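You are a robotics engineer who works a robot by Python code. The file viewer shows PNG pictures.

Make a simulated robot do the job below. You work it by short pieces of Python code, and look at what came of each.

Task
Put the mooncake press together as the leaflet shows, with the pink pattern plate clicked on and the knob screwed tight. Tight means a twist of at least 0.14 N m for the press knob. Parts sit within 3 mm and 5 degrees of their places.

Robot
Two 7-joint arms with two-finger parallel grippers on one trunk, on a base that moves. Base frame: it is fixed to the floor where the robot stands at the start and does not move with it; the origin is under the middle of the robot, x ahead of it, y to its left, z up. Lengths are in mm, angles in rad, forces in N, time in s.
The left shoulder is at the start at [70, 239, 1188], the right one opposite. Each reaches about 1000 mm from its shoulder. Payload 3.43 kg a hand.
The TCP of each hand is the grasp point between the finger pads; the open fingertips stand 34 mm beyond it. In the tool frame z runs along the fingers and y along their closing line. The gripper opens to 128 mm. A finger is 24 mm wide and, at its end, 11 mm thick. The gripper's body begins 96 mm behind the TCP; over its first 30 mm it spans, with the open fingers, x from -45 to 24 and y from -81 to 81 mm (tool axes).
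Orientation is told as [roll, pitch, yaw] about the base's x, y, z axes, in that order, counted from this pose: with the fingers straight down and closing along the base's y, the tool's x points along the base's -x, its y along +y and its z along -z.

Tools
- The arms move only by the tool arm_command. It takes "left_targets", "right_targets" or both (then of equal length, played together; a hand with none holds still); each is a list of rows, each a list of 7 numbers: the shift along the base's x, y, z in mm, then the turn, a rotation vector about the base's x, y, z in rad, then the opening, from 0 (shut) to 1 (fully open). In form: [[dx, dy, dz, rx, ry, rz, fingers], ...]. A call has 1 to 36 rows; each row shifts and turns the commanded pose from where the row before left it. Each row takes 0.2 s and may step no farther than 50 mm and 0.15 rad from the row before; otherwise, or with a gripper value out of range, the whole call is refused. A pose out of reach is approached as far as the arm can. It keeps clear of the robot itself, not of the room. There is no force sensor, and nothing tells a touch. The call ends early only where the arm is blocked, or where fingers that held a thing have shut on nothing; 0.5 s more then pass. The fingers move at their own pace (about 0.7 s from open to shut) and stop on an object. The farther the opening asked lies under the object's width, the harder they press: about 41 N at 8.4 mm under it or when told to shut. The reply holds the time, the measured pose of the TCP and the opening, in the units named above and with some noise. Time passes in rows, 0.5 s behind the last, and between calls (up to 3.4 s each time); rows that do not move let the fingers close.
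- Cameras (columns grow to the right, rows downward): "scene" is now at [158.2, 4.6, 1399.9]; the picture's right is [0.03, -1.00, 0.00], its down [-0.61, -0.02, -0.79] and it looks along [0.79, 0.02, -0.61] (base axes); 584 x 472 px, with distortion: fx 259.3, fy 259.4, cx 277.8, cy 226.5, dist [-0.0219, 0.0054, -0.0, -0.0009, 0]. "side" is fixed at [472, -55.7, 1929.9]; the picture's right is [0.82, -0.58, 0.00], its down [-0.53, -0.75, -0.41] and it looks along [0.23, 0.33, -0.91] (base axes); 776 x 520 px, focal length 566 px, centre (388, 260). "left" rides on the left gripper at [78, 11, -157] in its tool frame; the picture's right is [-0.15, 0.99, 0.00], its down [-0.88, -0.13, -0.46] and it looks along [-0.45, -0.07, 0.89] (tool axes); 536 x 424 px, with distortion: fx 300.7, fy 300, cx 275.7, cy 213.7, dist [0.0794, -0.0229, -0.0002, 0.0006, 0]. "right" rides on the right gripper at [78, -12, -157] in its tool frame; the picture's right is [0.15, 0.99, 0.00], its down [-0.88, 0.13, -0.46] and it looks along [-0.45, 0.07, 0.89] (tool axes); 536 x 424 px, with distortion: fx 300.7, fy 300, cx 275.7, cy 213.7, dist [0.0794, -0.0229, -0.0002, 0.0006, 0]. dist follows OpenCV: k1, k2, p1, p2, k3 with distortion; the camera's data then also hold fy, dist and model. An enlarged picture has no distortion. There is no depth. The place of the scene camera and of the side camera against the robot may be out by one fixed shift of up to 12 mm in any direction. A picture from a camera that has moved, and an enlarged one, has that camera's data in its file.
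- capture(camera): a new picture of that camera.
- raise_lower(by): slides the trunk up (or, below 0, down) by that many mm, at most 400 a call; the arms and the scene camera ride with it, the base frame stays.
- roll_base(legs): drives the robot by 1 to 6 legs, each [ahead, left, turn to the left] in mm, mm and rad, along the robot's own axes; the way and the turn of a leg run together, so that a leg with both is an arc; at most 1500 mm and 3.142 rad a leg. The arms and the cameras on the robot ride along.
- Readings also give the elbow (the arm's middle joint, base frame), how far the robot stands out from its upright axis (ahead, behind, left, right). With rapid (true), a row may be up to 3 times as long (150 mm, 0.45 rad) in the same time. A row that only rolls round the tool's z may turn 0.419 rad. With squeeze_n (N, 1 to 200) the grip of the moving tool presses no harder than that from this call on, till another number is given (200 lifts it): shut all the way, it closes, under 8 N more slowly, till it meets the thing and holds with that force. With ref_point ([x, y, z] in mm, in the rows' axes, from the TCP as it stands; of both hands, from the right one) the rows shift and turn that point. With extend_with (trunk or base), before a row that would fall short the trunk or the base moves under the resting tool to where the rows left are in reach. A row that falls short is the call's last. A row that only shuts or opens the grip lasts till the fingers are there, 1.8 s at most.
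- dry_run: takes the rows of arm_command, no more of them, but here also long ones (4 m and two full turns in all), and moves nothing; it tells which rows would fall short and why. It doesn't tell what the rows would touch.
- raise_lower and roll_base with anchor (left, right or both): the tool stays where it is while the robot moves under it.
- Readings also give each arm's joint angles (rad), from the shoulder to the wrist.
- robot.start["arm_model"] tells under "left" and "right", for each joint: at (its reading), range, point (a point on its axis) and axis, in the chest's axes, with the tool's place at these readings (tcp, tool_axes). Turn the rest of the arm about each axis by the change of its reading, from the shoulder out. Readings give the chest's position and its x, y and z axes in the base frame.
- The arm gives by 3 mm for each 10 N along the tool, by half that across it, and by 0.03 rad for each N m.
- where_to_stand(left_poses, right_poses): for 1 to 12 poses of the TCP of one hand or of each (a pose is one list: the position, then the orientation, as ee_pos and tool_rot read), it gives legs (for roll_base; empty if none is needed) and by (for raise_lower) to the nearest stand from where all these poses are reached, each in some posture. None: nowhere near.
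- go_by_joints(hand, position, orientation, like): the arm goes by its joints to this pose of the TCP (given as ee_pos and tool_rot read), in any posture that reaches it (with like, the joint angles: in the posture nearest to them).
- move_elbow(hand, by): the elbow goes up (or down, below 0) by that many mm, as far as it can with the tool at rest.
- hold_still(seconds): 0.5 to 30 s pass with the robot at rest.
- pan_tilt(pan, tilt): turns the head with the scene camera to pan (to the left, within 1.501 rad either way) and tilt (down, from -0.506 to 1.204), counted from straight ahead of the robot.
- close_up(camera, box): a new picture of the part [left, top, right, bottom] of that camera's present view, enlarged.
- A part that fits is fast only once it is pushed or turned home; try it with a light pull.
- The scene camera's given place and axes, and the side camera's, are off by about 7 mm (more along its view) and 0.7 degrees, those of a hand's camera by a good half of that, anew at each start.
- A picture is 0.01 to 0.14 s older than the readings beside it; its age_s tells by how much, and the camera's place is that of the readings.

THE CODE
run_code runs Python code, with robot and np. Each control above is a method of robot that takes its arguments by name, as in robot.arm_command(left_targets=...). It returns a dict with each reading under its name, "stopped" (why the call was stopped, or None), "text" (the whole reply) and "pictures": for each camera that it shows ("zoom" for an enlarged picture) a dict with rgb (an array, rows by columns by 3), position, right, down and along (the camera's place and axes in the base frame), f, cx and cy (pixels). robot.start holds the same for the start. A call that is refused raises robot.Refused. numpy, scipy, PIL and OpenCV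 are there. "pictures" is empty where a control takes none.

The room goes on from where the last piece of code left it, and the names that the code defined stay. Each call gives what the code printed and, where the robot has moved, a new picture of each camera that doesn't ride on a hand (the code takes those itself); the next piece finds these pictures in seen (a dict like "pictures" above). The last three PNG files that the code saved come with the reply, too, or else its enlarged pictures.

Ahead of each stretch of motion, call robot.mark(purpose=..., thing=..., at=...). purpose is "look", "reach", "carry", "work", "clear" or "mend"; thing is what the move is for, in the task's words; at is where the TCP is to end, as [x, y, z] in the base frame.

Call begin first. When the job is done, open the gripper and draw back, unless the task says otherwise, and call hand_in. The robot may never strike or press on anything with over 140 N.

Request:
begin()

```text
The code runs in /workdir/runs/start0.
time: 0.0
left_ee_pos: [439.6, 351.3, 1100.4]
left_tool_rot: [-0.001, 0.002, 0.001]
left_width: 127.7
left_joint angles: [1.48, 1.112, -0.965, 2.21, 1.866, -2.009, 1.15]
left_elbow: [285.3, 609.8, 1188.5]
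right_ee_pos: [515.6, -79.8, 1184.4]
right_tool_rot: [-0.002, 0.002, 0.0]
right_width: 127.9
right_joint angles: [1.742, 0.403, -1.131, 1.827, -1.267, 2.009, -1.613]
right_elbow: [467.1, -382.6, 1271.9]
trunk travel left (down, up): [-668.0, 272.0]
robot x, y, heading: [-0.9, 2.1, 0.003]
stands out: [574.0, 299.0, 695.0, 455.0]
chest position: [3.8, 0.8, 1188.0]
chest axes: [[1.0, 0.0, -0.0038], [0.0, 1.0, -0.0011], [0.0038, 0.0011, 1.0]]
head pan, tilt: [0.03, 0.649]
at 0 s; pictures: scene, side
```

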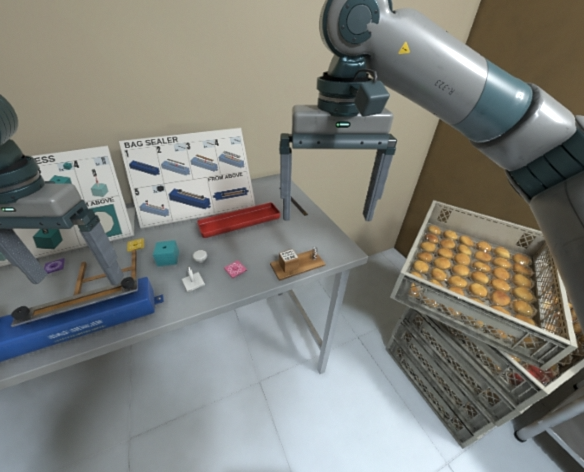

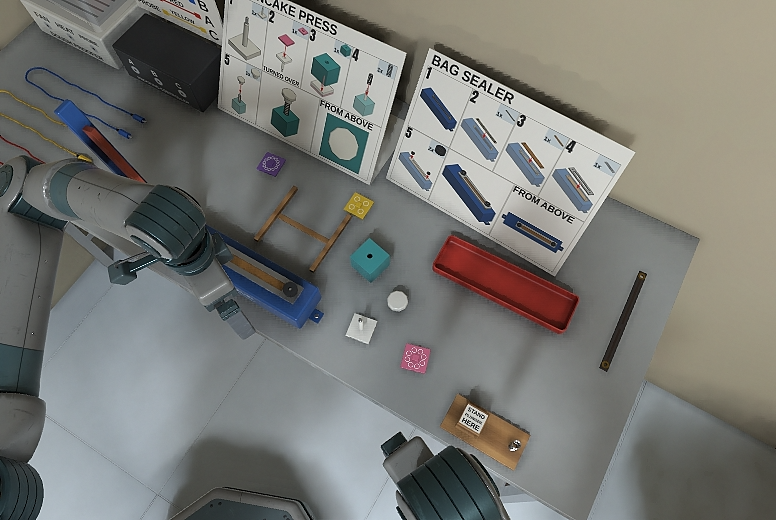

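```python
from PIL import Image
def save(p,name,scale=1):
    im=Image.fromarray(p['rgb'])
    if scale!=1: im=im.resize((int(im.width*scale),int(im.height*scale)),Image.LANCZOS)
    im.save(name)
r=robot.close_up(camera='side',box=[205,0,415,190]); z1=r['pictures']['zoom']; save(z1,'a.png'); print(z1['rgb'].shape, r['text'])
r=robot.close_up(camera='side',box=[320,220,460,390]); z2=r['pictures']['zoom']; save(z2,'b.png')
r=robot.close_up(camera='side',box=[425,375,545,480]); z3=r['pictures']['zoom']; save(z3,'c.png')
print(robot.start.keys()); print({k:v for k,v in z1.items() if k!='rgb'})
```

```text
(520, 776, 3) 2.74 times; it has an f, cx and cy of its own
dict_keys(['stopped', 'text', 'time', 'left_ee_pos', 'left_tool_rot', 'left_width', 'left_joint angles', 'left_elbow', 'right_ee_pos', 'right_tool_rot', 'right_width', 'right_joint angles', 'right_elbow', 'trunk travel left (down, up)', 'robot x, y, heading', 'stands out', 'chest position', 'chest axes', 'head pan, tilt', 'pictures', 'arm_model'])
{'position': array([ 472. ,  -55.7, 1929.9]), 'right': array([ 0.8167, -0.5771,  0.    ]), 'down': array([-0.5276, -0.7466, -0.4053]), 'along': array([ 0.2339,  0.331 , -0.9142]), 'f': 1549.4, 'cx': 601.5, 'cy': 711.6, 'age_s': 0.017}
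at 0 s; pictures: a.png, b.png, c.png
```

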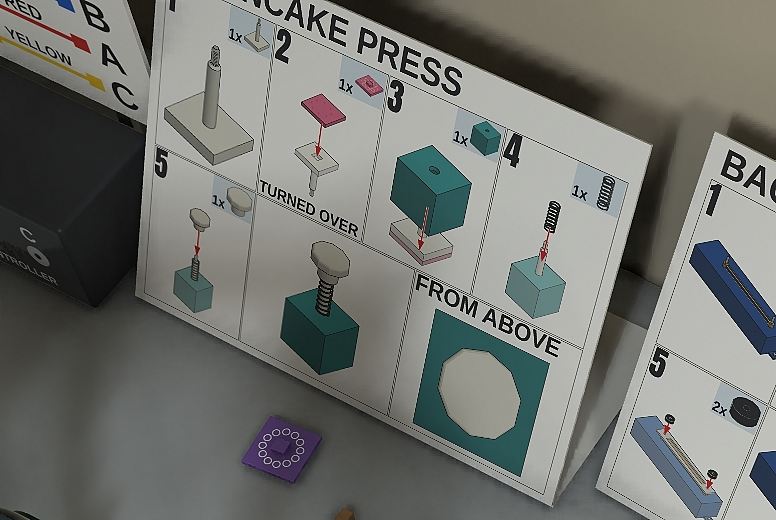

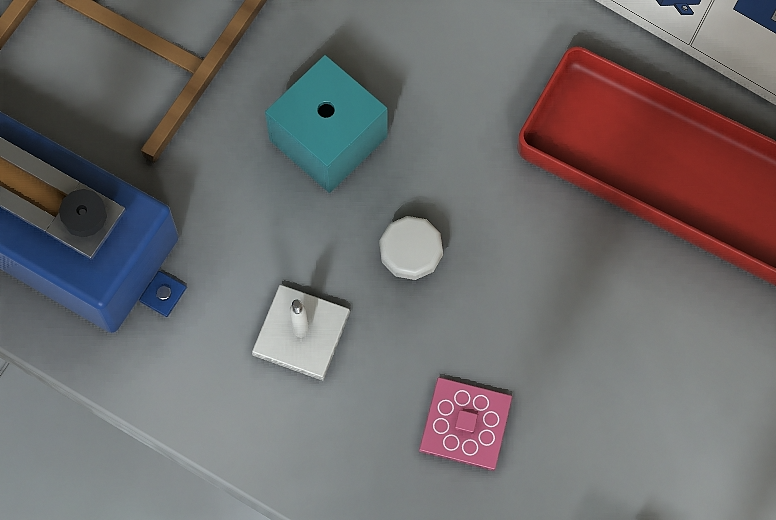

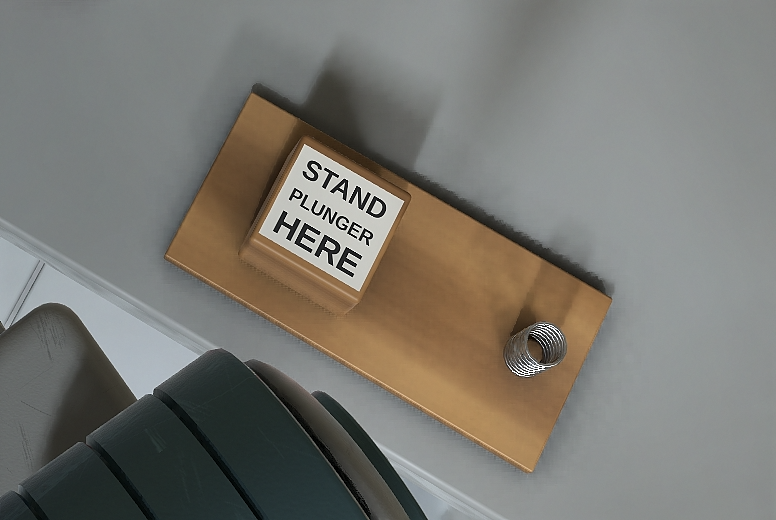

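```python
r=robot.close_up(camera='side',box=[220,0,320,95]); save(r['pictures']['zoom'],'a.png',1.3)
r=robot.close_up(camera='side',box=[290,25,400,125]); save(r['pictures']['zoom'],'b.png',1.3)
r=robot.close_up(camera='side',box=[215,50,325,150]); save(r['pictures']['zoom'],'c.png',1.3)
```

```text
at 0 s; pictures: a.png, b.png, c.png
```

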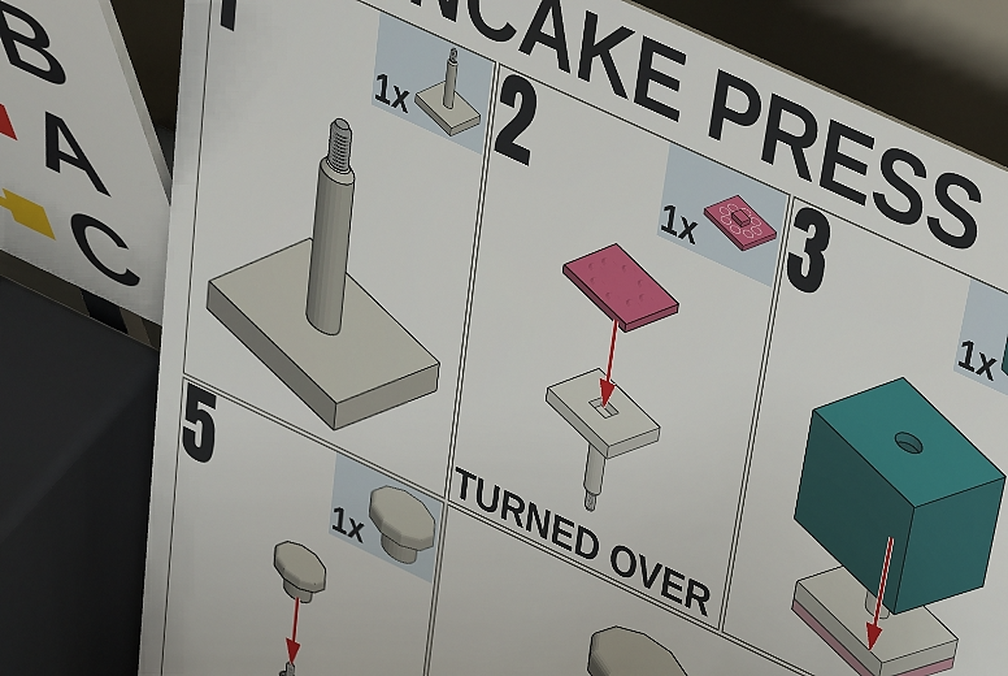

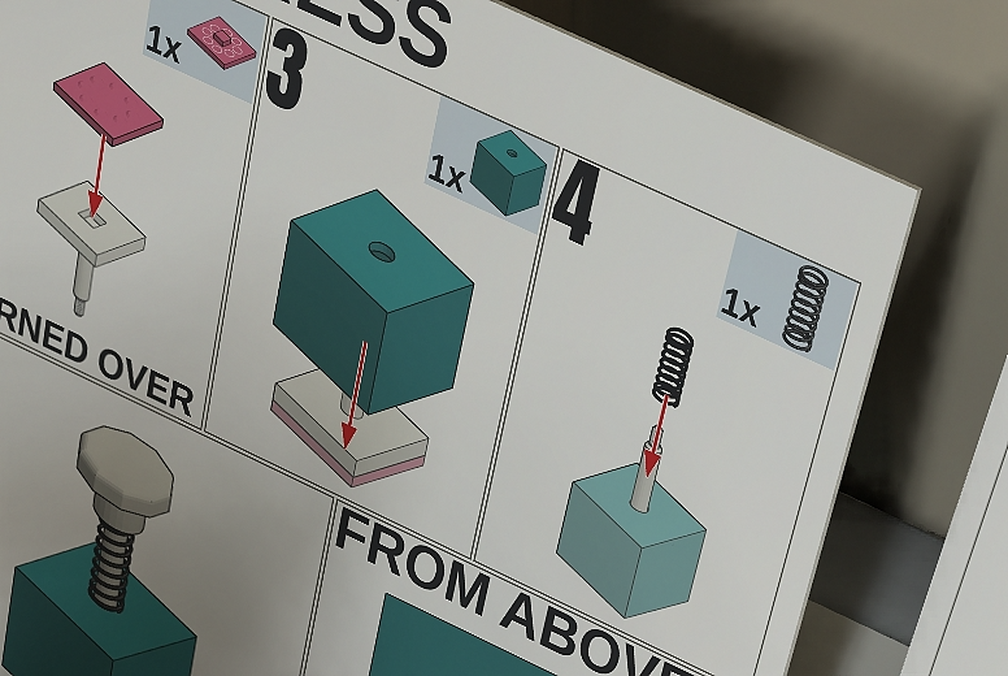

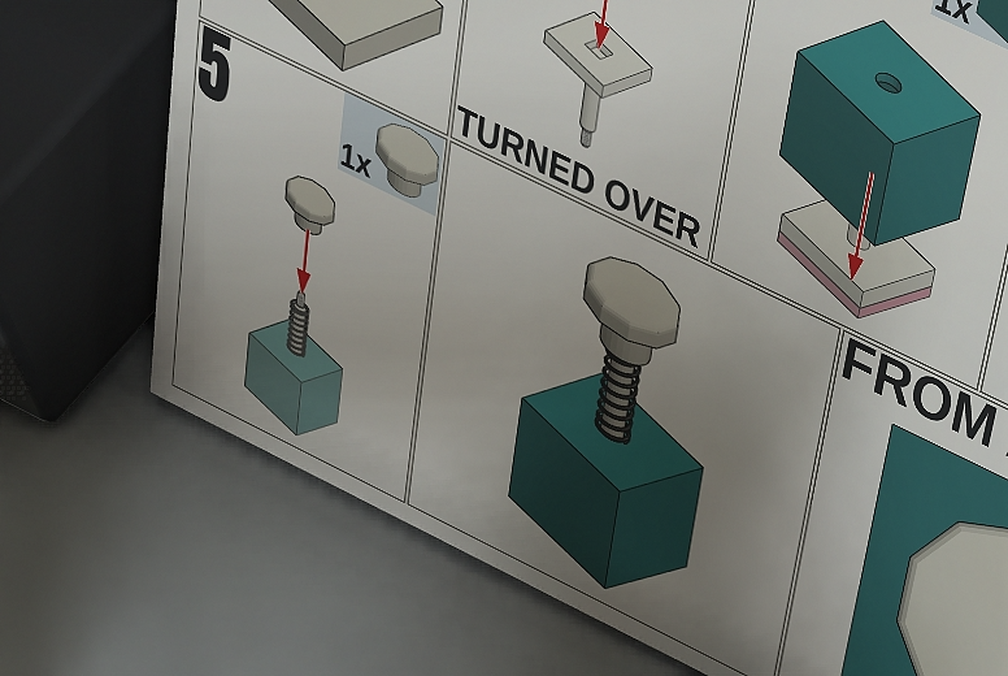

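```python
r=robot.close_up(camera='scene',box=[140,220,260,310]); s1=r['pictures']['zoom'];save(s1,'a.png',1.6)
r=robot.close_up(camera='scene',box=[255,225,345,297]); s2=r['pictures']['zoom'];save(s2,'b.png',1.6)
r=robot.capture(camera='left'); l0=r['pictures']['left']
r=robot.capture(camera='right'); r0=r['pictures']['right']
Image.fromarray(np.hstack([l0['rgb'],r0['rgb']])).save('c.png')
print(robot.start['arm_model'])
```

```text
{'left': {'at': [1.47986, 1.11247, -0.96499, 2.20871, 1.86593, -2.00957, 1.14982], 'range': [[-1.15192, 2.96706], [-0.40143, 2.56563], [-2.56563, 2.56563], [0.03491, 2.51327], [-2.86234, 2.86234], [-2.00713, 2.00713], [-3.00197, 3.00197]], 'point': [[65.5, 161.9, 0.8], [65.5, 238.1, 0.9], [122.1, 353.3, -3.9], [279.9, 610.4, 1.2], [346.2, 537.8, 55.9], [430.3, 348.6, 153.5], [430.7, 348.6, 98.5]], 'axis': [[0.0, -1.0, -0.0011], [0.087, -0.0011, 0.9962], [-0.4408, -0.8968, 0.0375], [0.4372, -0.251, -0.8636], [-0.3672, 0.8267, -0.4262], [-0.9126, -0.4087, -0.0064], [-0.0065, -0.0012, 1.0]], 'slides': [False, False, False, False, False, False, False], 'tcp': [431.8, 348.8, -82.5], 'tool_axes': [[-1.0, 0.0, -0.0065], [0.0, 1.0, 0.0012], [0.0065, 0.0012, -1.0]]}, 'right': {'at': [1.74166, 0.40317, -1.1301, 1.82823, -1.26676, 2.00957, -1.61321], 'range': [[-1.15192, 2.96706], [-0.40143, 2.56563], [-2.56563, 2.56563], [0.03491, 2.51327], [-2.86234, 2.86234], [-2.00713, 2.00713], [-3.00197, 3.00197]], 'point': [[65.5, -164.6, 0.4], [65.5, -240.8, 0.3], [181.9, -291.2, 20.8], [462.5, -381.8, 84.4], [497.2, -290.0, 139.3], [505.4, -83.0, 236.9], [505.8, -83.0, 181.9]], 'axis': [[0.0, -1.0, -0.0011], [0.1738, 0.0011, -0.9848], [0.9058, -0.3926, 0.1594], [-0.322, -0.3933, 0.8612], [0.0357, 0.9039, 0.4262], [-0.9991, 0.0425, -0.0064], [0.0065, 0.0013, -1.0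]], 'slides': [False, False, False, False, False, False, False], 'tcp': [506.9, -82.7, 0.9], 'tool_axes': [[-1.0, 0.0001, -0.0065], [0.0001, 1.0, 0.0013], [0.0065, 0.0013, -1.0]]}}
at 0 s; pictures: a.png, b.png, c.png
```

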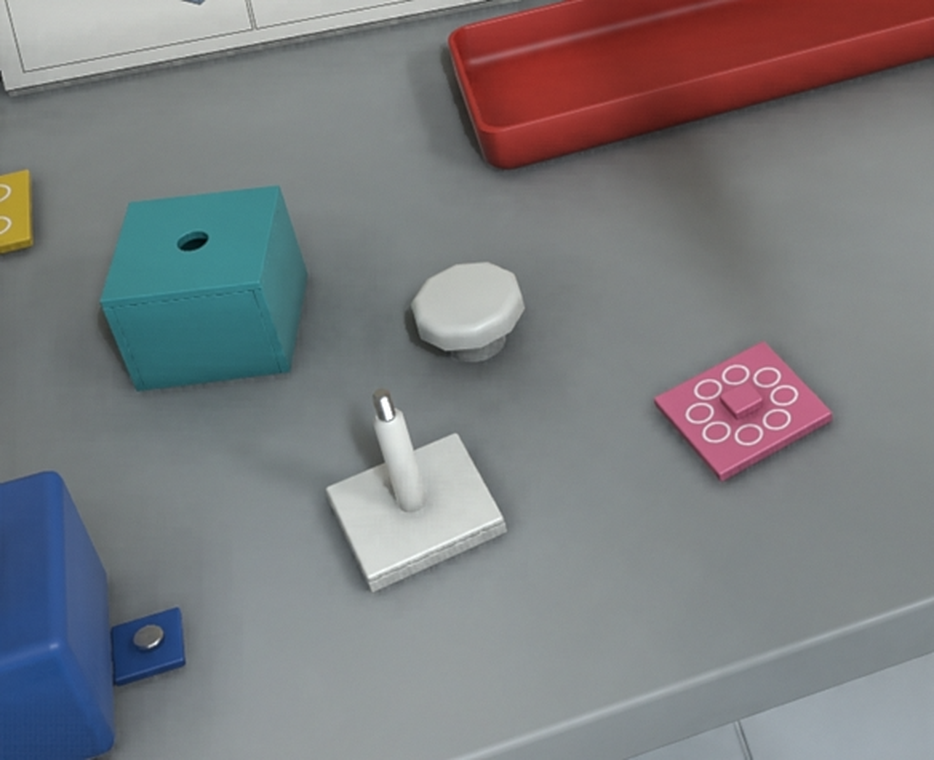

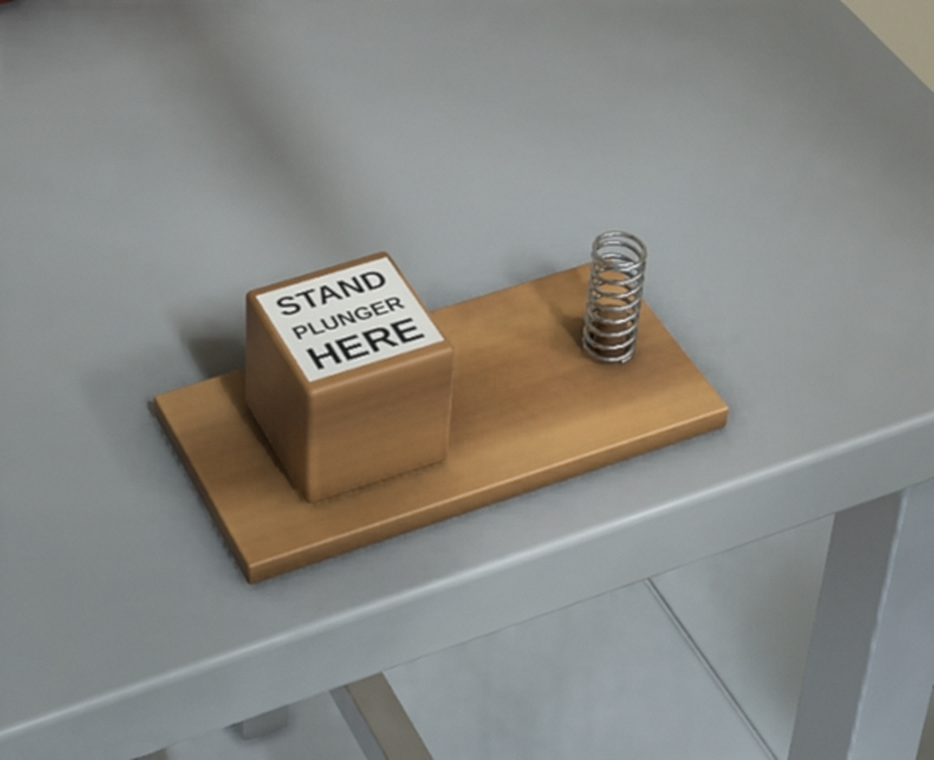

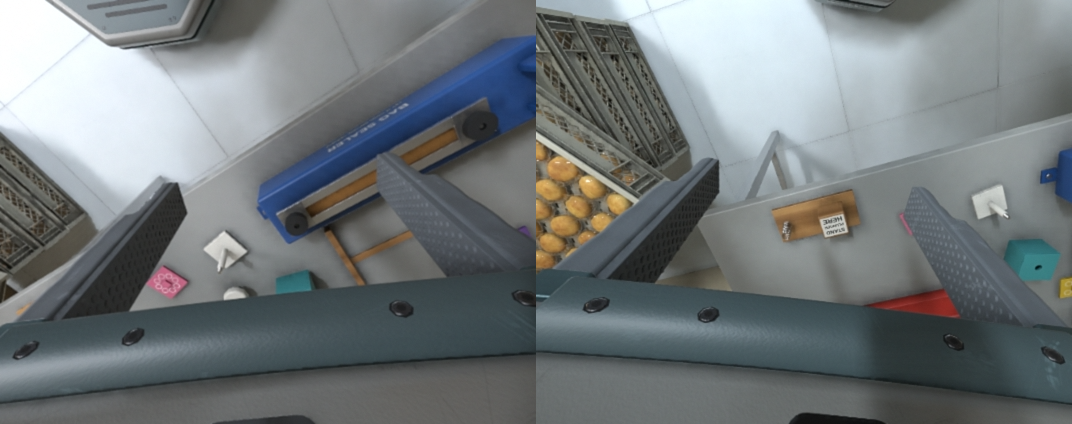

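```python
import cv2
from scipy.spatial.transform import Rotation as Rot
from scipy.optimize import least_squares
np.set_printoptions(precision=3,suppress=True,linewidth=160)
def ray(p,u,v):
    f=p['f']; fy=p.get('fy',f)
    if p.get('dist') is not None:
        K=np.array([[f,0,p['cx']],[0,fy,p['cy']],[0,0,1.]])
        x,y=cv2.undistortPoints(np.array([[[u,v]]],float),K,np.array(p['dist'],float))[0,0]
    else: x=(u-p['cx'])/f; y=(v-p['cy'])/fy
    d=np.array(p['along'])+x*np.array(p['right'])+y*np.array(p['down'])
    return np.array(p['position'],float),d/np.linalg.norm(d)
def proj(p,X):
    X=np.atleast_2d(np.array(X,float))-np.array(p['position'])
    c=np.stack([X@np.array(p['right']),X@np.array(p['down']),X@np.array(p['along'])],1)
    f=p['f']; fy=p.get('fy',f)
    x=c[:,0]/c[:,2]; y=c[:,1]/c[:,2]
    if p.get('dist') is not None:
        k1,k2,p1,p2,k3=p['dist']; r2=x*x+y*y; s=1+k1*r2+k2*r2*r2+k3*r2**3
        x,y=x*s+2*p1*x*y+p2*(r2+2*x*x), y*s+p1*(r2+2*y*y)+2*p2*x*y
    return np.stack([p['cx']+f*x,p['cy']+fy*y],1)
def onz(p,u,v,z):
    o,d=ray(p,u,v); return o+d*(z-o[2])/d[2]
def tri(obs):
    A=np.zeros((3,3));b=np.zeros(3);R=[]
    for p,u,v in obs:
        o,d=ray(p,u,v);M=np.eye(3)-np.outer(d,d);A+=M;b+=M@o;R.append((o,M))
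    X=np.linalg.solve(A,b);return X,[round(float(np.linalg.norm(M@(X-o))),1) for o,M in R]
k=1.6
pts={'hole':((326,109),(192,241)),'knob':((411,247),(468,301)),'tip':((297,304),(382,394)),'peg':((467,420),(741,398)),
'pinkA':((440,377),(655,400)),'pinkB':((513,393),(765,343)),'pinkC':((495,468),(831,412)),'pinkD':((420,451),(722,474)),
'hA':((325,56),(129,203)),'hB':((387,107),(279,186)),'hC':((327,165),(261,285)),'hD':((266,112),(102,303)),
'plA':((281,285),(327,488)),'plB':((350,308),(456,434)),'plC':((323,376),(504,519)),'plD':((253,351),(369,580))}
for n,(a,b) in pts.items(): print(n,*tri([(z2,*a),(s1,b[0]/k,b[1]/k)]))
pts2={'lab1':((305,144),(257,294)),'lab2':((404,200),(386,257)),'lab3':((359,291),(443,340)),'lab4':((259,232),(309,382)),'spr_top':((527,353),(620,245)),'spr_bot':((545,344),(608,348)),
'b1':((253,92),(155,397)),'b3':((532,471),(728,408)),'b4':((165,257),(249,567))}
for n,(a,b) in pts2.items(): print(n,*tri([(z3,*a),(s2,b[0]/k,b[1]/k)]))
print({k:v for k,v in r0.items() if k!='rgb'})
r=robot.close_up(camera='right',box=[225,170,335,257]); rz1=r['pictures']['zoom'];save(rz1,'a.png',1.8)
r=robot.close_up(camera='right',box=[410,175,536,290]); rz2=r['pictures']['zoom'];save(rz2,'b.png',1.8)
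r=robot.close_up(camera='left',box=[140,215,260,310]); lz1=r['pictures']['zoom'];save(lz1,'c.png',1.8)
```

```text
hole [712.758 350.989 891.651] [1.6, 1.6]
knob [707.497 247.979 868.443] [2.6, 2.6]
tip [619.237 245.869 910.185] [2.0, 2.0]
peg [671.875 138.077 856.191] [3.5, 3.5]
pinkA [675.317 171.489 850.515] [3.4, 3.4]
pinkB [707.657 135.873 849.119] [2.9, 2.9]
pinkC [668.769 104.274 853.039] [3.8, 3.8]
pinkD [636.362 139.362 854.715] [3.4, 3.4]
hA [734.275 383.766 891.093] [1.8, 1.8]
hB [746.687 329.658 890.51 ] [1.9, 1.9]
hC [691.113 317.831 890.264] [1.2, 1.2]
hD [679.536 372.063 890.662] [1.3, 1.3]
plA [625.958 279.031 854.667] [2.2, 2.2]
plB [654.104 240.927 853.008] [2.4, 2.4]
plC [613.989 213.031 854.498] [2.2, 2.2]
plD [586.592 252.24  854.392] [1.8, 1.8]
lab1 [690.384   9.106 899.821] [4.9, 4.9]
lab2 [707.537 -26.455 898.561] [5.2, 5.2]
lab3 [674.519 -41.358 899.263] [5.5, 5.5]
lab4 [657.916  -5.406 899.273] [5.0, 5.0]
spr_top [708.809 -91.198 903.433] [5.9, 5.9]
spr_bot [730.136 -94.88  843.414] [6.0, 6.0]
b1 [695.907  38.116 854.128] [4.6, 4.6]
b3 [ 695.348 -124.976  854.699] [6.2, 6.2]
b4 [631.465   9.445 857.072] [5.0, 5.0]
{'position': array([ 438.5,  -90.5, 1341.1]), 'right': array([-0.146,  0.989, -0.001]), 'down': array([0.881, 0.13 , 0.454]), 'along': array([ 0.449,  0.066, -0.891]), 'f': 300.7, 'cx': 275.7, 'cy': 213.7, 'fy': 300.0, 'dist': array([ 0.079, -0.023, -0.   ,  0.001,  0.   ]), 'model': 'radial', 'age_s': 0.018}
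at 0 s; pictures: a.png, b.png, c.png
```

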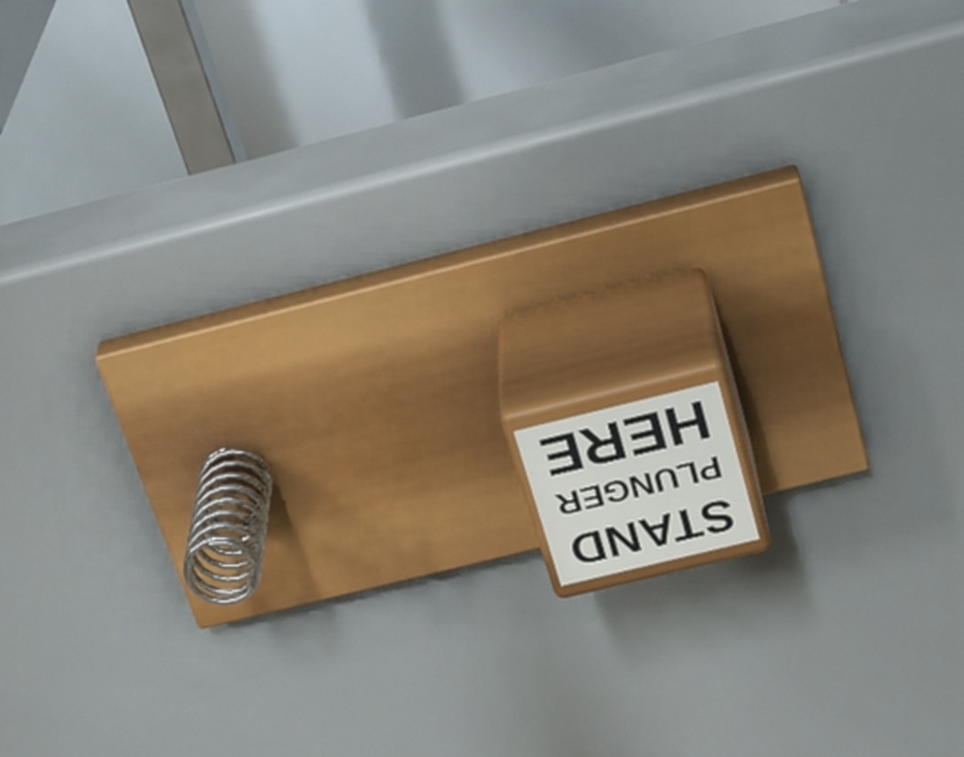

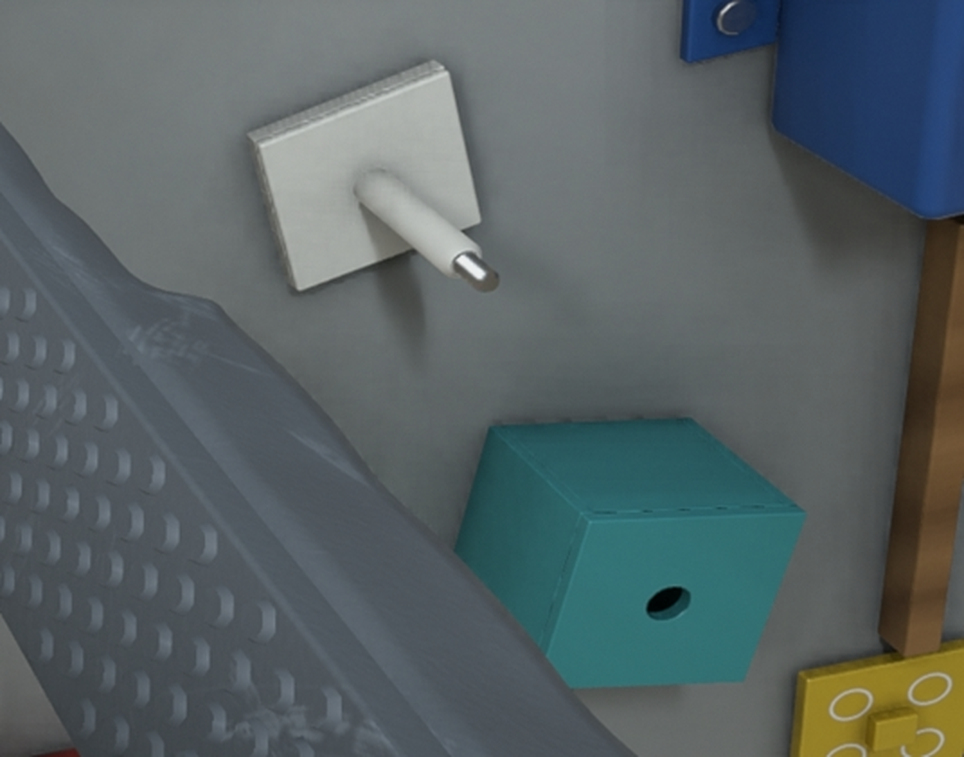

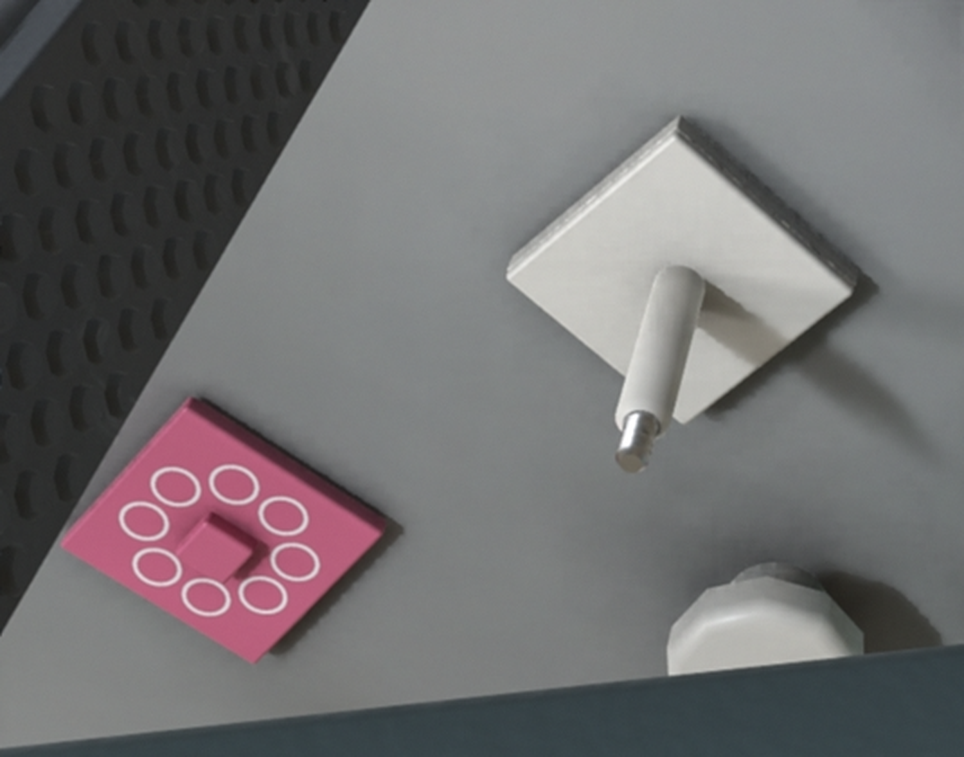

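```python
OBS=[]  # (cam, pic, name, u, v, sigma px)
def add(cam,p,d,k=1,sig=1.5):
    for n,(u,v) in d.items(): OBS.append((cam,p,n,(u+.5)/k-.5,(v+.5)/k-.5,sig))
add('side',z2,{n:a for n,(a,b) in pts.items()}); add('scene',s1,{n:b for n,(a,b) in pts.items()},1.6)
pts2['spr_top']=((545,344),(620,245)); pts2['spr_bot']=((527,353),(608,348))
add('side',z3,{n:a for n,(a,b) in pts2.items()}); add('scene',s2,{n:b for n,(a,b) in pts2.items()},1.6)
add('right',rz1,{'lab1':(758,539),'lab2':(561,585),'lab3':(514,431),'lab4':(718,381),'b1':(868,469),'b3':(97,358),'b4':(799,179),'spr_top':(221,571),'spr_bot':(238,478)},1.8)
add('right',rz2,{'plA':(481,221),'plB':(299,290),'plC':(258,145),'plD':(447,71),'tip':(487,281),'hole':(668,603),'hA':(744,680),'hC':(589,519),'hD':(805,511)},1.8)
add('left',lz1,{'plA':(684,423),'plB':(507,276),'plC':(677,134),'plD':(852,293),'tip':(631,460),'pinkA':(254,662),'pinkB':(62,543),'pinkC':(188,405),'pinkD':(383,529),'peg':(213,553)},1.8)
CAMS=['side','scene','left','right']
CAL={c:np.zeros(6) for c in CAMS}
def corr(p,cam,e=None):
    e=CAL[cam] if e is None else e
    M=np.stack([p['right'],p['down'],p['along']],1)
    M2=M@Rot.from_rotvec(e[3:]).as_matrix()
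    q={k:v for k,v in p.items()}
    q['position']=np.array(p['position'])+M@e[:3]; q['right'],q['down'],q['along']=M2.T
    return q
P={}
def bundle(verbose=True,extra=None):
    names=sorted({o[2] for o in OBS}); names=[n for n in names if sum(o[2]==n for o in OBS)>1]
    for n in names:
        if n not in P: P[n]=tri([(o[1],o[3],o[4]) for o in OBS if o[2]==n])[0]
    x0=np.concatenate([CAL[c] for c in CAMS]+[P[n] for n in names])
    groups={}
    for o in OBS:
        if o[2] in names: groups.setdefault(id(o[1]),[]).append(o)
    def res(x):
        E={c:x[6*i:6*i+6] for i,c in enumerate(CAMS)}; Q={n:x[24+3*i:27+3*i] for i,n in enumerate(names)}
        out=[]
        for g in groups.values():
            q=corr(g[0][1],g[0][0],E[g[0][0]])
            out.append(((proj(q,[Q[o[2]] for o in g])-np.array([o[3:5] for o in g]))/np.array([[o[5]] for o in g])).ravel())
        for c in CAMS:
            s=(8,0.009) if c in('side','scene') else (2.5,0.005)
            out.append(E[c][:3]/s[0]); out.append(E[c][3:]/s[1])
        if extra: out.append(np.array(extra(E,Q)))
        return np.concatenate(out)
    s=least_squares(res,x0,x_scale=np.concatenate([np.tile([1,1,1,.002,.002,.002],4),np.ones(3*len(names))]),loss='soft_l1',f_scale=2)
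    for i,c in enumerate(CAMS): CAL[c]=s.x[6*i:6*i+6]
    for i,n in enumerate(names): P[n]=s.x[24+3*i:27+3*i]
    if verbose:
        for c in CAMS: print(c,CAL[c][:3],np.degrees(CAL[c][3:]))
        for n in names: print(n,P[n].round(1))
        rr=res(s.x);i=0
        for g in groups.values():
            for o in g:
                if np.hypot(*rr[i:i+2])>2: print('res',o[0],o[2],rr[i:i+2])
                i+=2
        print('rms',np.sqrt((rr[:i]**2).mean()))
bundle()
```

```text
side [-10.674  23.414  -0.482] [1.535 0.424 0.182]
scene [ 15.505 -22.483  -9.781] [-1.47  -0.727  1.275]
left [ 0.478 -0.381  3.139] [ 0.331 -0.861 -5.395]
right [ 1.19   1.152 -1.158] [-0.366  0.198  0.296]
b1 [694.9  40.2 858.2]
b3 [ 692.3 -123.5  856.7]
b4 [630.2  11.5 861.6]
hA [734.6 385.  903.7]
hB [746.7 330.8 901.8]
hC [690.6 318.9 902.5]
hD [679.5 373.3 903.8]
hole [713.1 352.3 903.2]
knob [707.9 250.2 876.8]
lab1 [687.4   9.7 906.8]
lab2 [704.2 -25.9 904.6]
lab3 [671.  -40.6 905.9]
lab4 [654.8  -4.6 906.6]
peg [671.1 139.1 871.8]
pinkA [665.9 163.7 910.9]
pinkB [661.9 123.5 900.9]
pinkC [676.  112.  819.7]
pinkD [674.1 155.9 816.7]
plA [611.5 253.7 904.4]
plB [627.5 216.8 894. ]
plC [624.8 233.6 828.6]
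plD [601.6 274.2 842.5]
spr_bot [718.  -91.7 854.5]
spr_top [713.7 -92.2 899.8]
tip [618.1 246.5 920.5]
res side pinkA [ 0.038 -2.68 ]
res side pinkB [-26.191  27.529]
res side pinkD [ 21.333 -21.672]
res side plA [ 0.852 17.256]
res side plB [-7.976 26.943]
res side plC [-0.9   -9.431]
res side plD [  2.314 -16.401]
res scene tip [0.14  2.108]
res scene peg [-0.133 -6.837]
res scene pinkA [  0.578 -34.392]
res scene pinkB [1.946 0.989]
res scene pinkC [-0.905 21.552]
res scene pinkD [-1.944 -0.706]
res scene plA [ 16.675 -17.718]
res scene plB [15.146 -1.463]
res scene plC [-9.192 14.799]
res scene plD [-10.212   0.847]
res right plA [3.069 2.542]
res right plB [ -0.006 -15.872]
res right plC [-4.283 -2.066]
res right plD [-0.266 11.555]
res left plA [  0.926 -14.661]
res left plB [ 3.19  55.496]
res left plC [-1.008 33.247]
res left plD [ -3.15  -50.898]
res left tip [0.463 3.741]
res left pinkA [-0.422 -3.548]
res left pinkB [ 1.407 22.546]
res left pinkC [0.066 2.724]
res left pinkD [ -1.567 -50.607]
res left peg [-0.41  -4.007]
rms 10.542885041393296
at 0 s; pictures: none, as the robot has not moved
```

```python
for n in ['pinkA','pinkB','pinkC','pinkD','peg','plA','plB','plC','plD','tip']:
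    a,b=pts[n]; X=tri([(z2,*a),(s1,b[0]/1.6,b[1]/1.6)])[0]
    print(n,proj(lz1,X)*1.8,proj(rz2,X)*1.8)
```

```text
pinkA [[418.316 535.402]] [[ 15.783 327.609]]
pinkB [[303.246 664.147]] [[-143.331  407.42 ]]
pinkC [[101.232 556.061]] [[-209.731  279.921]]
pinkD [[210.266 419.358]] [[-46.944 193.464]]
peg [[254.207 558.742]] [[-90.174 311.19 ]]
plA [[868.411 293.538]] [[466.183 227.514]]
plB [[713.437 424.047]] [[287.592 297.568]]
plC [[532.023 284.482]] [[248.277 154.227]]
plD [[694.084 141.97 ]] [[432.402  78.805]]
tip [[654.88  461.068]] [[475.638 286.266]]
at 0 s; pictures: none, as the robot has not moved
```

```python
OBS[:]=[o for o in OBS if o[1] is not lz1]
add('left',lz1,{'plB':(684,423),'plC':(507,276),'plD':(677,134),'plA':(852,293),'tip':(631,460),'pinkB':(254,662),'pinkC':(62,543),'pinkD':(188,405),'pinkA':(383,529),'peg':(213,553)},1.8)
P.clear()
for c in CAMS: CAL[c]=np.zeros(6)
bundle()
def sq(ns):
    X=np.array([P[n] for n in ns]); c=X.mean(0)
    e=np.roll(X,-1,0)-X
    print(ns[0],'centre',c.round(1),'sides',np.linalg.norm(e,axis=1).round(1),'ang',(np.degrees(np.arctan2(e[:,1],e[:,0]))%90).round(1))
for s in (['pinkA','pinkB','pinkC','pinkD'],['plA','plB','plC','plD'],['hA','hB','hC','hD'],['lab1','lab2','lab3','lab4']): sq(s)
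```

```text
side [2.353 1.515 3.836] [ 0.041 -0.245  0.43 ]
scene [  4.893  -2.275 -15.292] [-0.123  0.289  0.633]
left [0.15  0.445 1.021] [-0.032  0.163 -0.413]
right [ 0.623 -0.114 -0.342] [-0.129 -0.151  0.007]
b1 [690.7  35.3 858.4]
b3 [ 688.2 -127.7  858.8]
b4 [627.1   7.1 859.6]
hA [730.7 379.6 899.2]
hB [742.5 325.4 898.6]
hC [687.6 314.6 897.4]
hD [676.4 368.9 898.2]
hole [709.7 347.5 898.5]
knob [703.7 245.  874.6]
lab1 [685.1   6.  904.2]
lab2 [701.6 -29.8 903.2]
lab3 [668.9 -44.4 903.4]
lab4 [652.9  -8.2 903.1]
peg [667.4 135.4 861.5]
pinkA [671.2 169.  855.1]
pinkB [701.8 132.2 856.3]
pinkC [664.3 101.8 856.7]
pinkD [633.9 138.3 855.7]
plA [623.6 278.3 858.7]
plB [650.5 238.7 858.4]
plC [611.  211.7 857.9]
plD [584.1 251.7 857.6]
spr_bot [713.3 -96.1 857.3]
spr_top [710.8 -96.1 899.7]
tip [617.2 244.6 913.7]
rms 0.31042926472271215
pinkA centre [667.8 135.3 856. ] sides [47.9 48.2 47.4 48.4] ang [39.7 39.  39.8 39.5]
plA centre [617.3 245.1 858.2] sides [47.8 47.9 48.3 47.6] ang [34.2 34.4 33.9 33.9]
hA centre [709.3 347.1 898.4] sides [55.5 56.  55.5 55.4] ang [12.3 11.1 11.7 11.1]
lab1 centre [677.1 -19.1 903.5] sides [39.4 35.8 39.6 35.2] ang [24.8 24.1 23.8 23.8]
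at 0 s; pictures: none, as the robot has not moved
```

```python
from scipy.spatial.transform import Slerp
R0=np.diag([-1.,1,-1])
def RPY(r): return Rot.from_euler('xyz',r)
def ori(yaw_deg,pitch_deg=0,roll_deg=0): return RPY(np.radians([roll_deg,pitch_deg,yaw_deg]))
S=robot.start
CMD={h:dict(p=np.array(S[h+'_ee_pos'],float),R=RPY([0,0,0]),g=1.0) for h in('left','right')}
LAST=[S]
def plan(h,pos=None,R=None,g=None,via=(),step=35,n=None,rstep=0.11,gspan=(0,1),rspan=(0,1),cut=25):
    c=CMD[h]; pos=c['p'] if pos is None else np.array(pos,float); R=c['R'] if R is None else R; g=c['g'] if g is None else g
    W=[c['p']]+[np.array(v,float) for v in via]+[pos]
    pl=[W[0]]
    for i in range(1,len(W)-1):
        a,b,d=W[i-1],W[i],W[i+1]
        la,ld=np.linalg.norm(a-b),np.linalg.norm(d-b)
        A=b+(a-b)/la*min(cut,la/2); D=b+(d-b)/ld*min(cut,ld/2)
        for t in np.linspace(0,1,12): pl.append((1-t)**2*A+2*t*(1-t)*b+t*t*D)
    pl.append(W[-1]); pl=np.array(pl); s=np.r_[0,np.cumsum(np.linalg.norm(np.diff(pl,axis=0),axis=1))]; L=s[-1]
    rv=(R*c['R'].inv()).as_rotvec(); ang=np.linalg.norm(rv)
    if n is None: n=int(max(1,np.ceil(max(L/step,ang/rstep/(rspan[1]-rspan[0]))*1.3)))
    t=np.linspace(0,1,n+1); a=0.22
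    u=np.where(t<a,t*t/(2*a),np.where(t>1-a,1-a-(1-t)**2/(2*a),t-a/2))/(1-a)
    Q=np.stack([np.interp(u*L,s,pl[:,k]) for k in range(3)],1) if L>1e-9 else np.tile(pos,(n+1,1))
    ur=np.clip((u-rspan[0])/(rspan[1]-rspan[0]),0,1); ug=np.clip((u-gspan[0])/(gspan[1]-gspan[0]),0,1)
    return [[*map(float,Q[i+1]-Q[i]),*map(float,rv*(ur[i+1]-ur[i])),float(np.clip(c['g']+(g-c['g'])*ug[i+1],0,1))] for i in range(n)]
def show(r):
    print('t',r.get('time'),'stopped',r['stopped'])
    for h in('left','right'):
        e=(RPY(r[h+'_tool_rot'])*CMD[h]['R'].inv()).as_rotvec()
        print(' ',h,np.array(r[h+'_ee_pos']),'rot',np.degrees(r[h+'_tool_rot']).round(2),'w',r[h+'_width'],'| err',(np.array(r[h+'_ee_pos'])-CMD[h]['p']).round(1),e.round(4),'q',r[h+'_joint angles'])
def go(left=None,right=None,quiet=False,**kw):
    if left and right:
        n=max(len(left),len(right))
        left=left+[[0]*6+[left[-1][6]]]*(n-len(left)); right=right+[[0]*6+[right[-1][6]]]*(n-len(right))
    a={}
    if left: a['left_targets']=left
    if right: a['right_targets']=right
    r=robot.arm_command(**a,**kw)
    for h,rows in(('left',left),('right',right)):
        for w in rows or []:
            c=CMD[h]; c['p']=c['p']+np.array(w[:3]); c['R']=Rot.from_rotvec(w[3:6])*c['R']; c['g']=w[6]
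    LAST[0]=r
    if not quiet or r['stopped']: show(r)
    if r['stopped']: print(r['text'])
    return r
def grip(h,g): return [[0,0,0,0,0,0,g]]
def longrows(h,poses):
    p=CMD[h]['p'];R=CMD[h]['R'];out=[]
    for q,Q in poses:
        out.append([*map(float,np.array(q)-p),*map(float,(Q*R.inv()).as_rotvec()),0.5]);p=np.array(q,float);R=Q
    return out
print(robot.dry_run(left_targets=longrows('left',[((617,245,990),ori(-56)),((617,245,894),ori(-56)),((668,135,920),ori(-50.5)),((668,135,990),ori(-50.5)),((677,-19,990),ori(-66)),((677,-19,950),ori(-66)),((677,-19,1060),ori(-66)),((709,347,1000),ori(-78.5)),((709,347,900),ori(-78.5))]))['text'])
print(robot.dry_run(right_targets=longrows('right',[((600,-146,960),ori(24,-60)),((700,-102,895),ori(24,-60)),((700,-102,1020),ori(24,-60)),((665,-25,1020),ori(24,-60)),((660,-26,905),ori(24,-60))]))['text'])
r=robot.capture(camera='left'); print(r.keys(), r['text'])
```

```text
every row is in reach
right hand would fall short: row 5 (row 5: joint 5 at its end (1 is at the shoulder); short by 30.0 mm and 0.017 rad; another posture of the arm reaches the last pose; with extend_with the robot looks for a place from which the rows are in reach)
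dict_keys(['stopped', 'text', 'taken', 'pictures']) taken
at 0 s; pictures: scene, side
```

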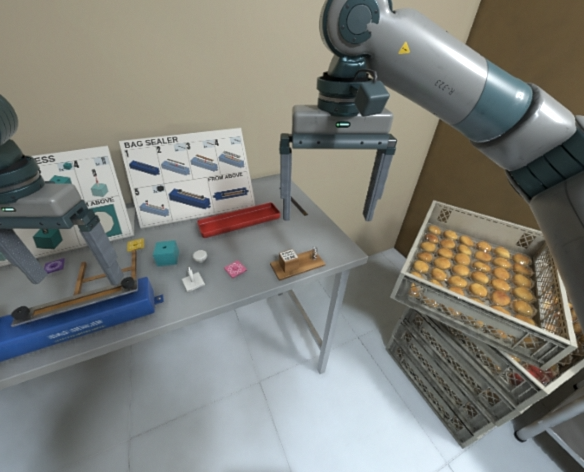

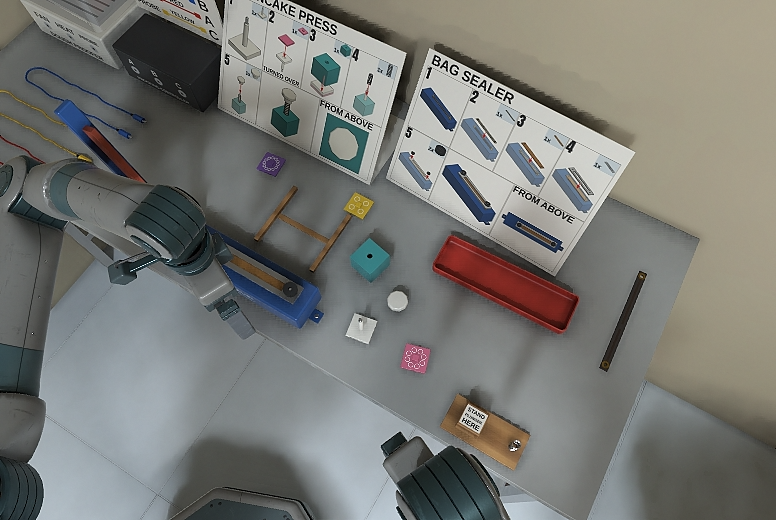

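```python
robot.mark(purpose='reach',thing='plunger',at=[617,245,895])
r=go(left=plan('left',(617.3,245,975),ori(-56),0.55,via=[(600,255,1020)],cut=60))
l1=robot.capture(camera='left')['pictures']['left']; save(l1,'a.png',2)
def zoom(cam,X,half=45,name=None,k=1.8,base=None):
    p=robot.capture(camera=cam)['pictures'][cam]
    u,v=proj(corr(p,cam),X)[0]; H,W=p['rgb'].shape[:2]; hh=half*H/W
    u=np.clip(u,half,W-half); v=np.clip(v,hh,H-hh)
    z=robot.close_up(camera=cam,box=[int(round(u-half)),int(round(v-hh)),int(round(u+half)),int(round(v+hh))])['pictures']['zoom']
    if name: save(z,name,k)
    return z
la=zoom('left',(617,245,875),60,'b.png'); lb=zoom('left',P['peg'],50,'c.png')
```

```text
t 3.6 stopped None
  left [616.4 244.  975.9] rot [ -0.06  -0.11 -55.86] w 72.1 | err [-0.9 -1.   0.9] [-0.002 -0.     0.002] q [1.489, 0.75, -1.375, 1.765, 1.534, -1.717, 0.031]
  right [ 516.   -80.  1184.6] rot [-0.11  0.11  0.  ] w 127.9 | err [ 0.4 -0.2  0.2] [-0.002  0.002  0.   ] q [1.738, 0.4, -1.124, 1.827, -1.267, 2.016, -1.609]
at 4 s; pictures: scene, side, a.png, b.png, c.png
```

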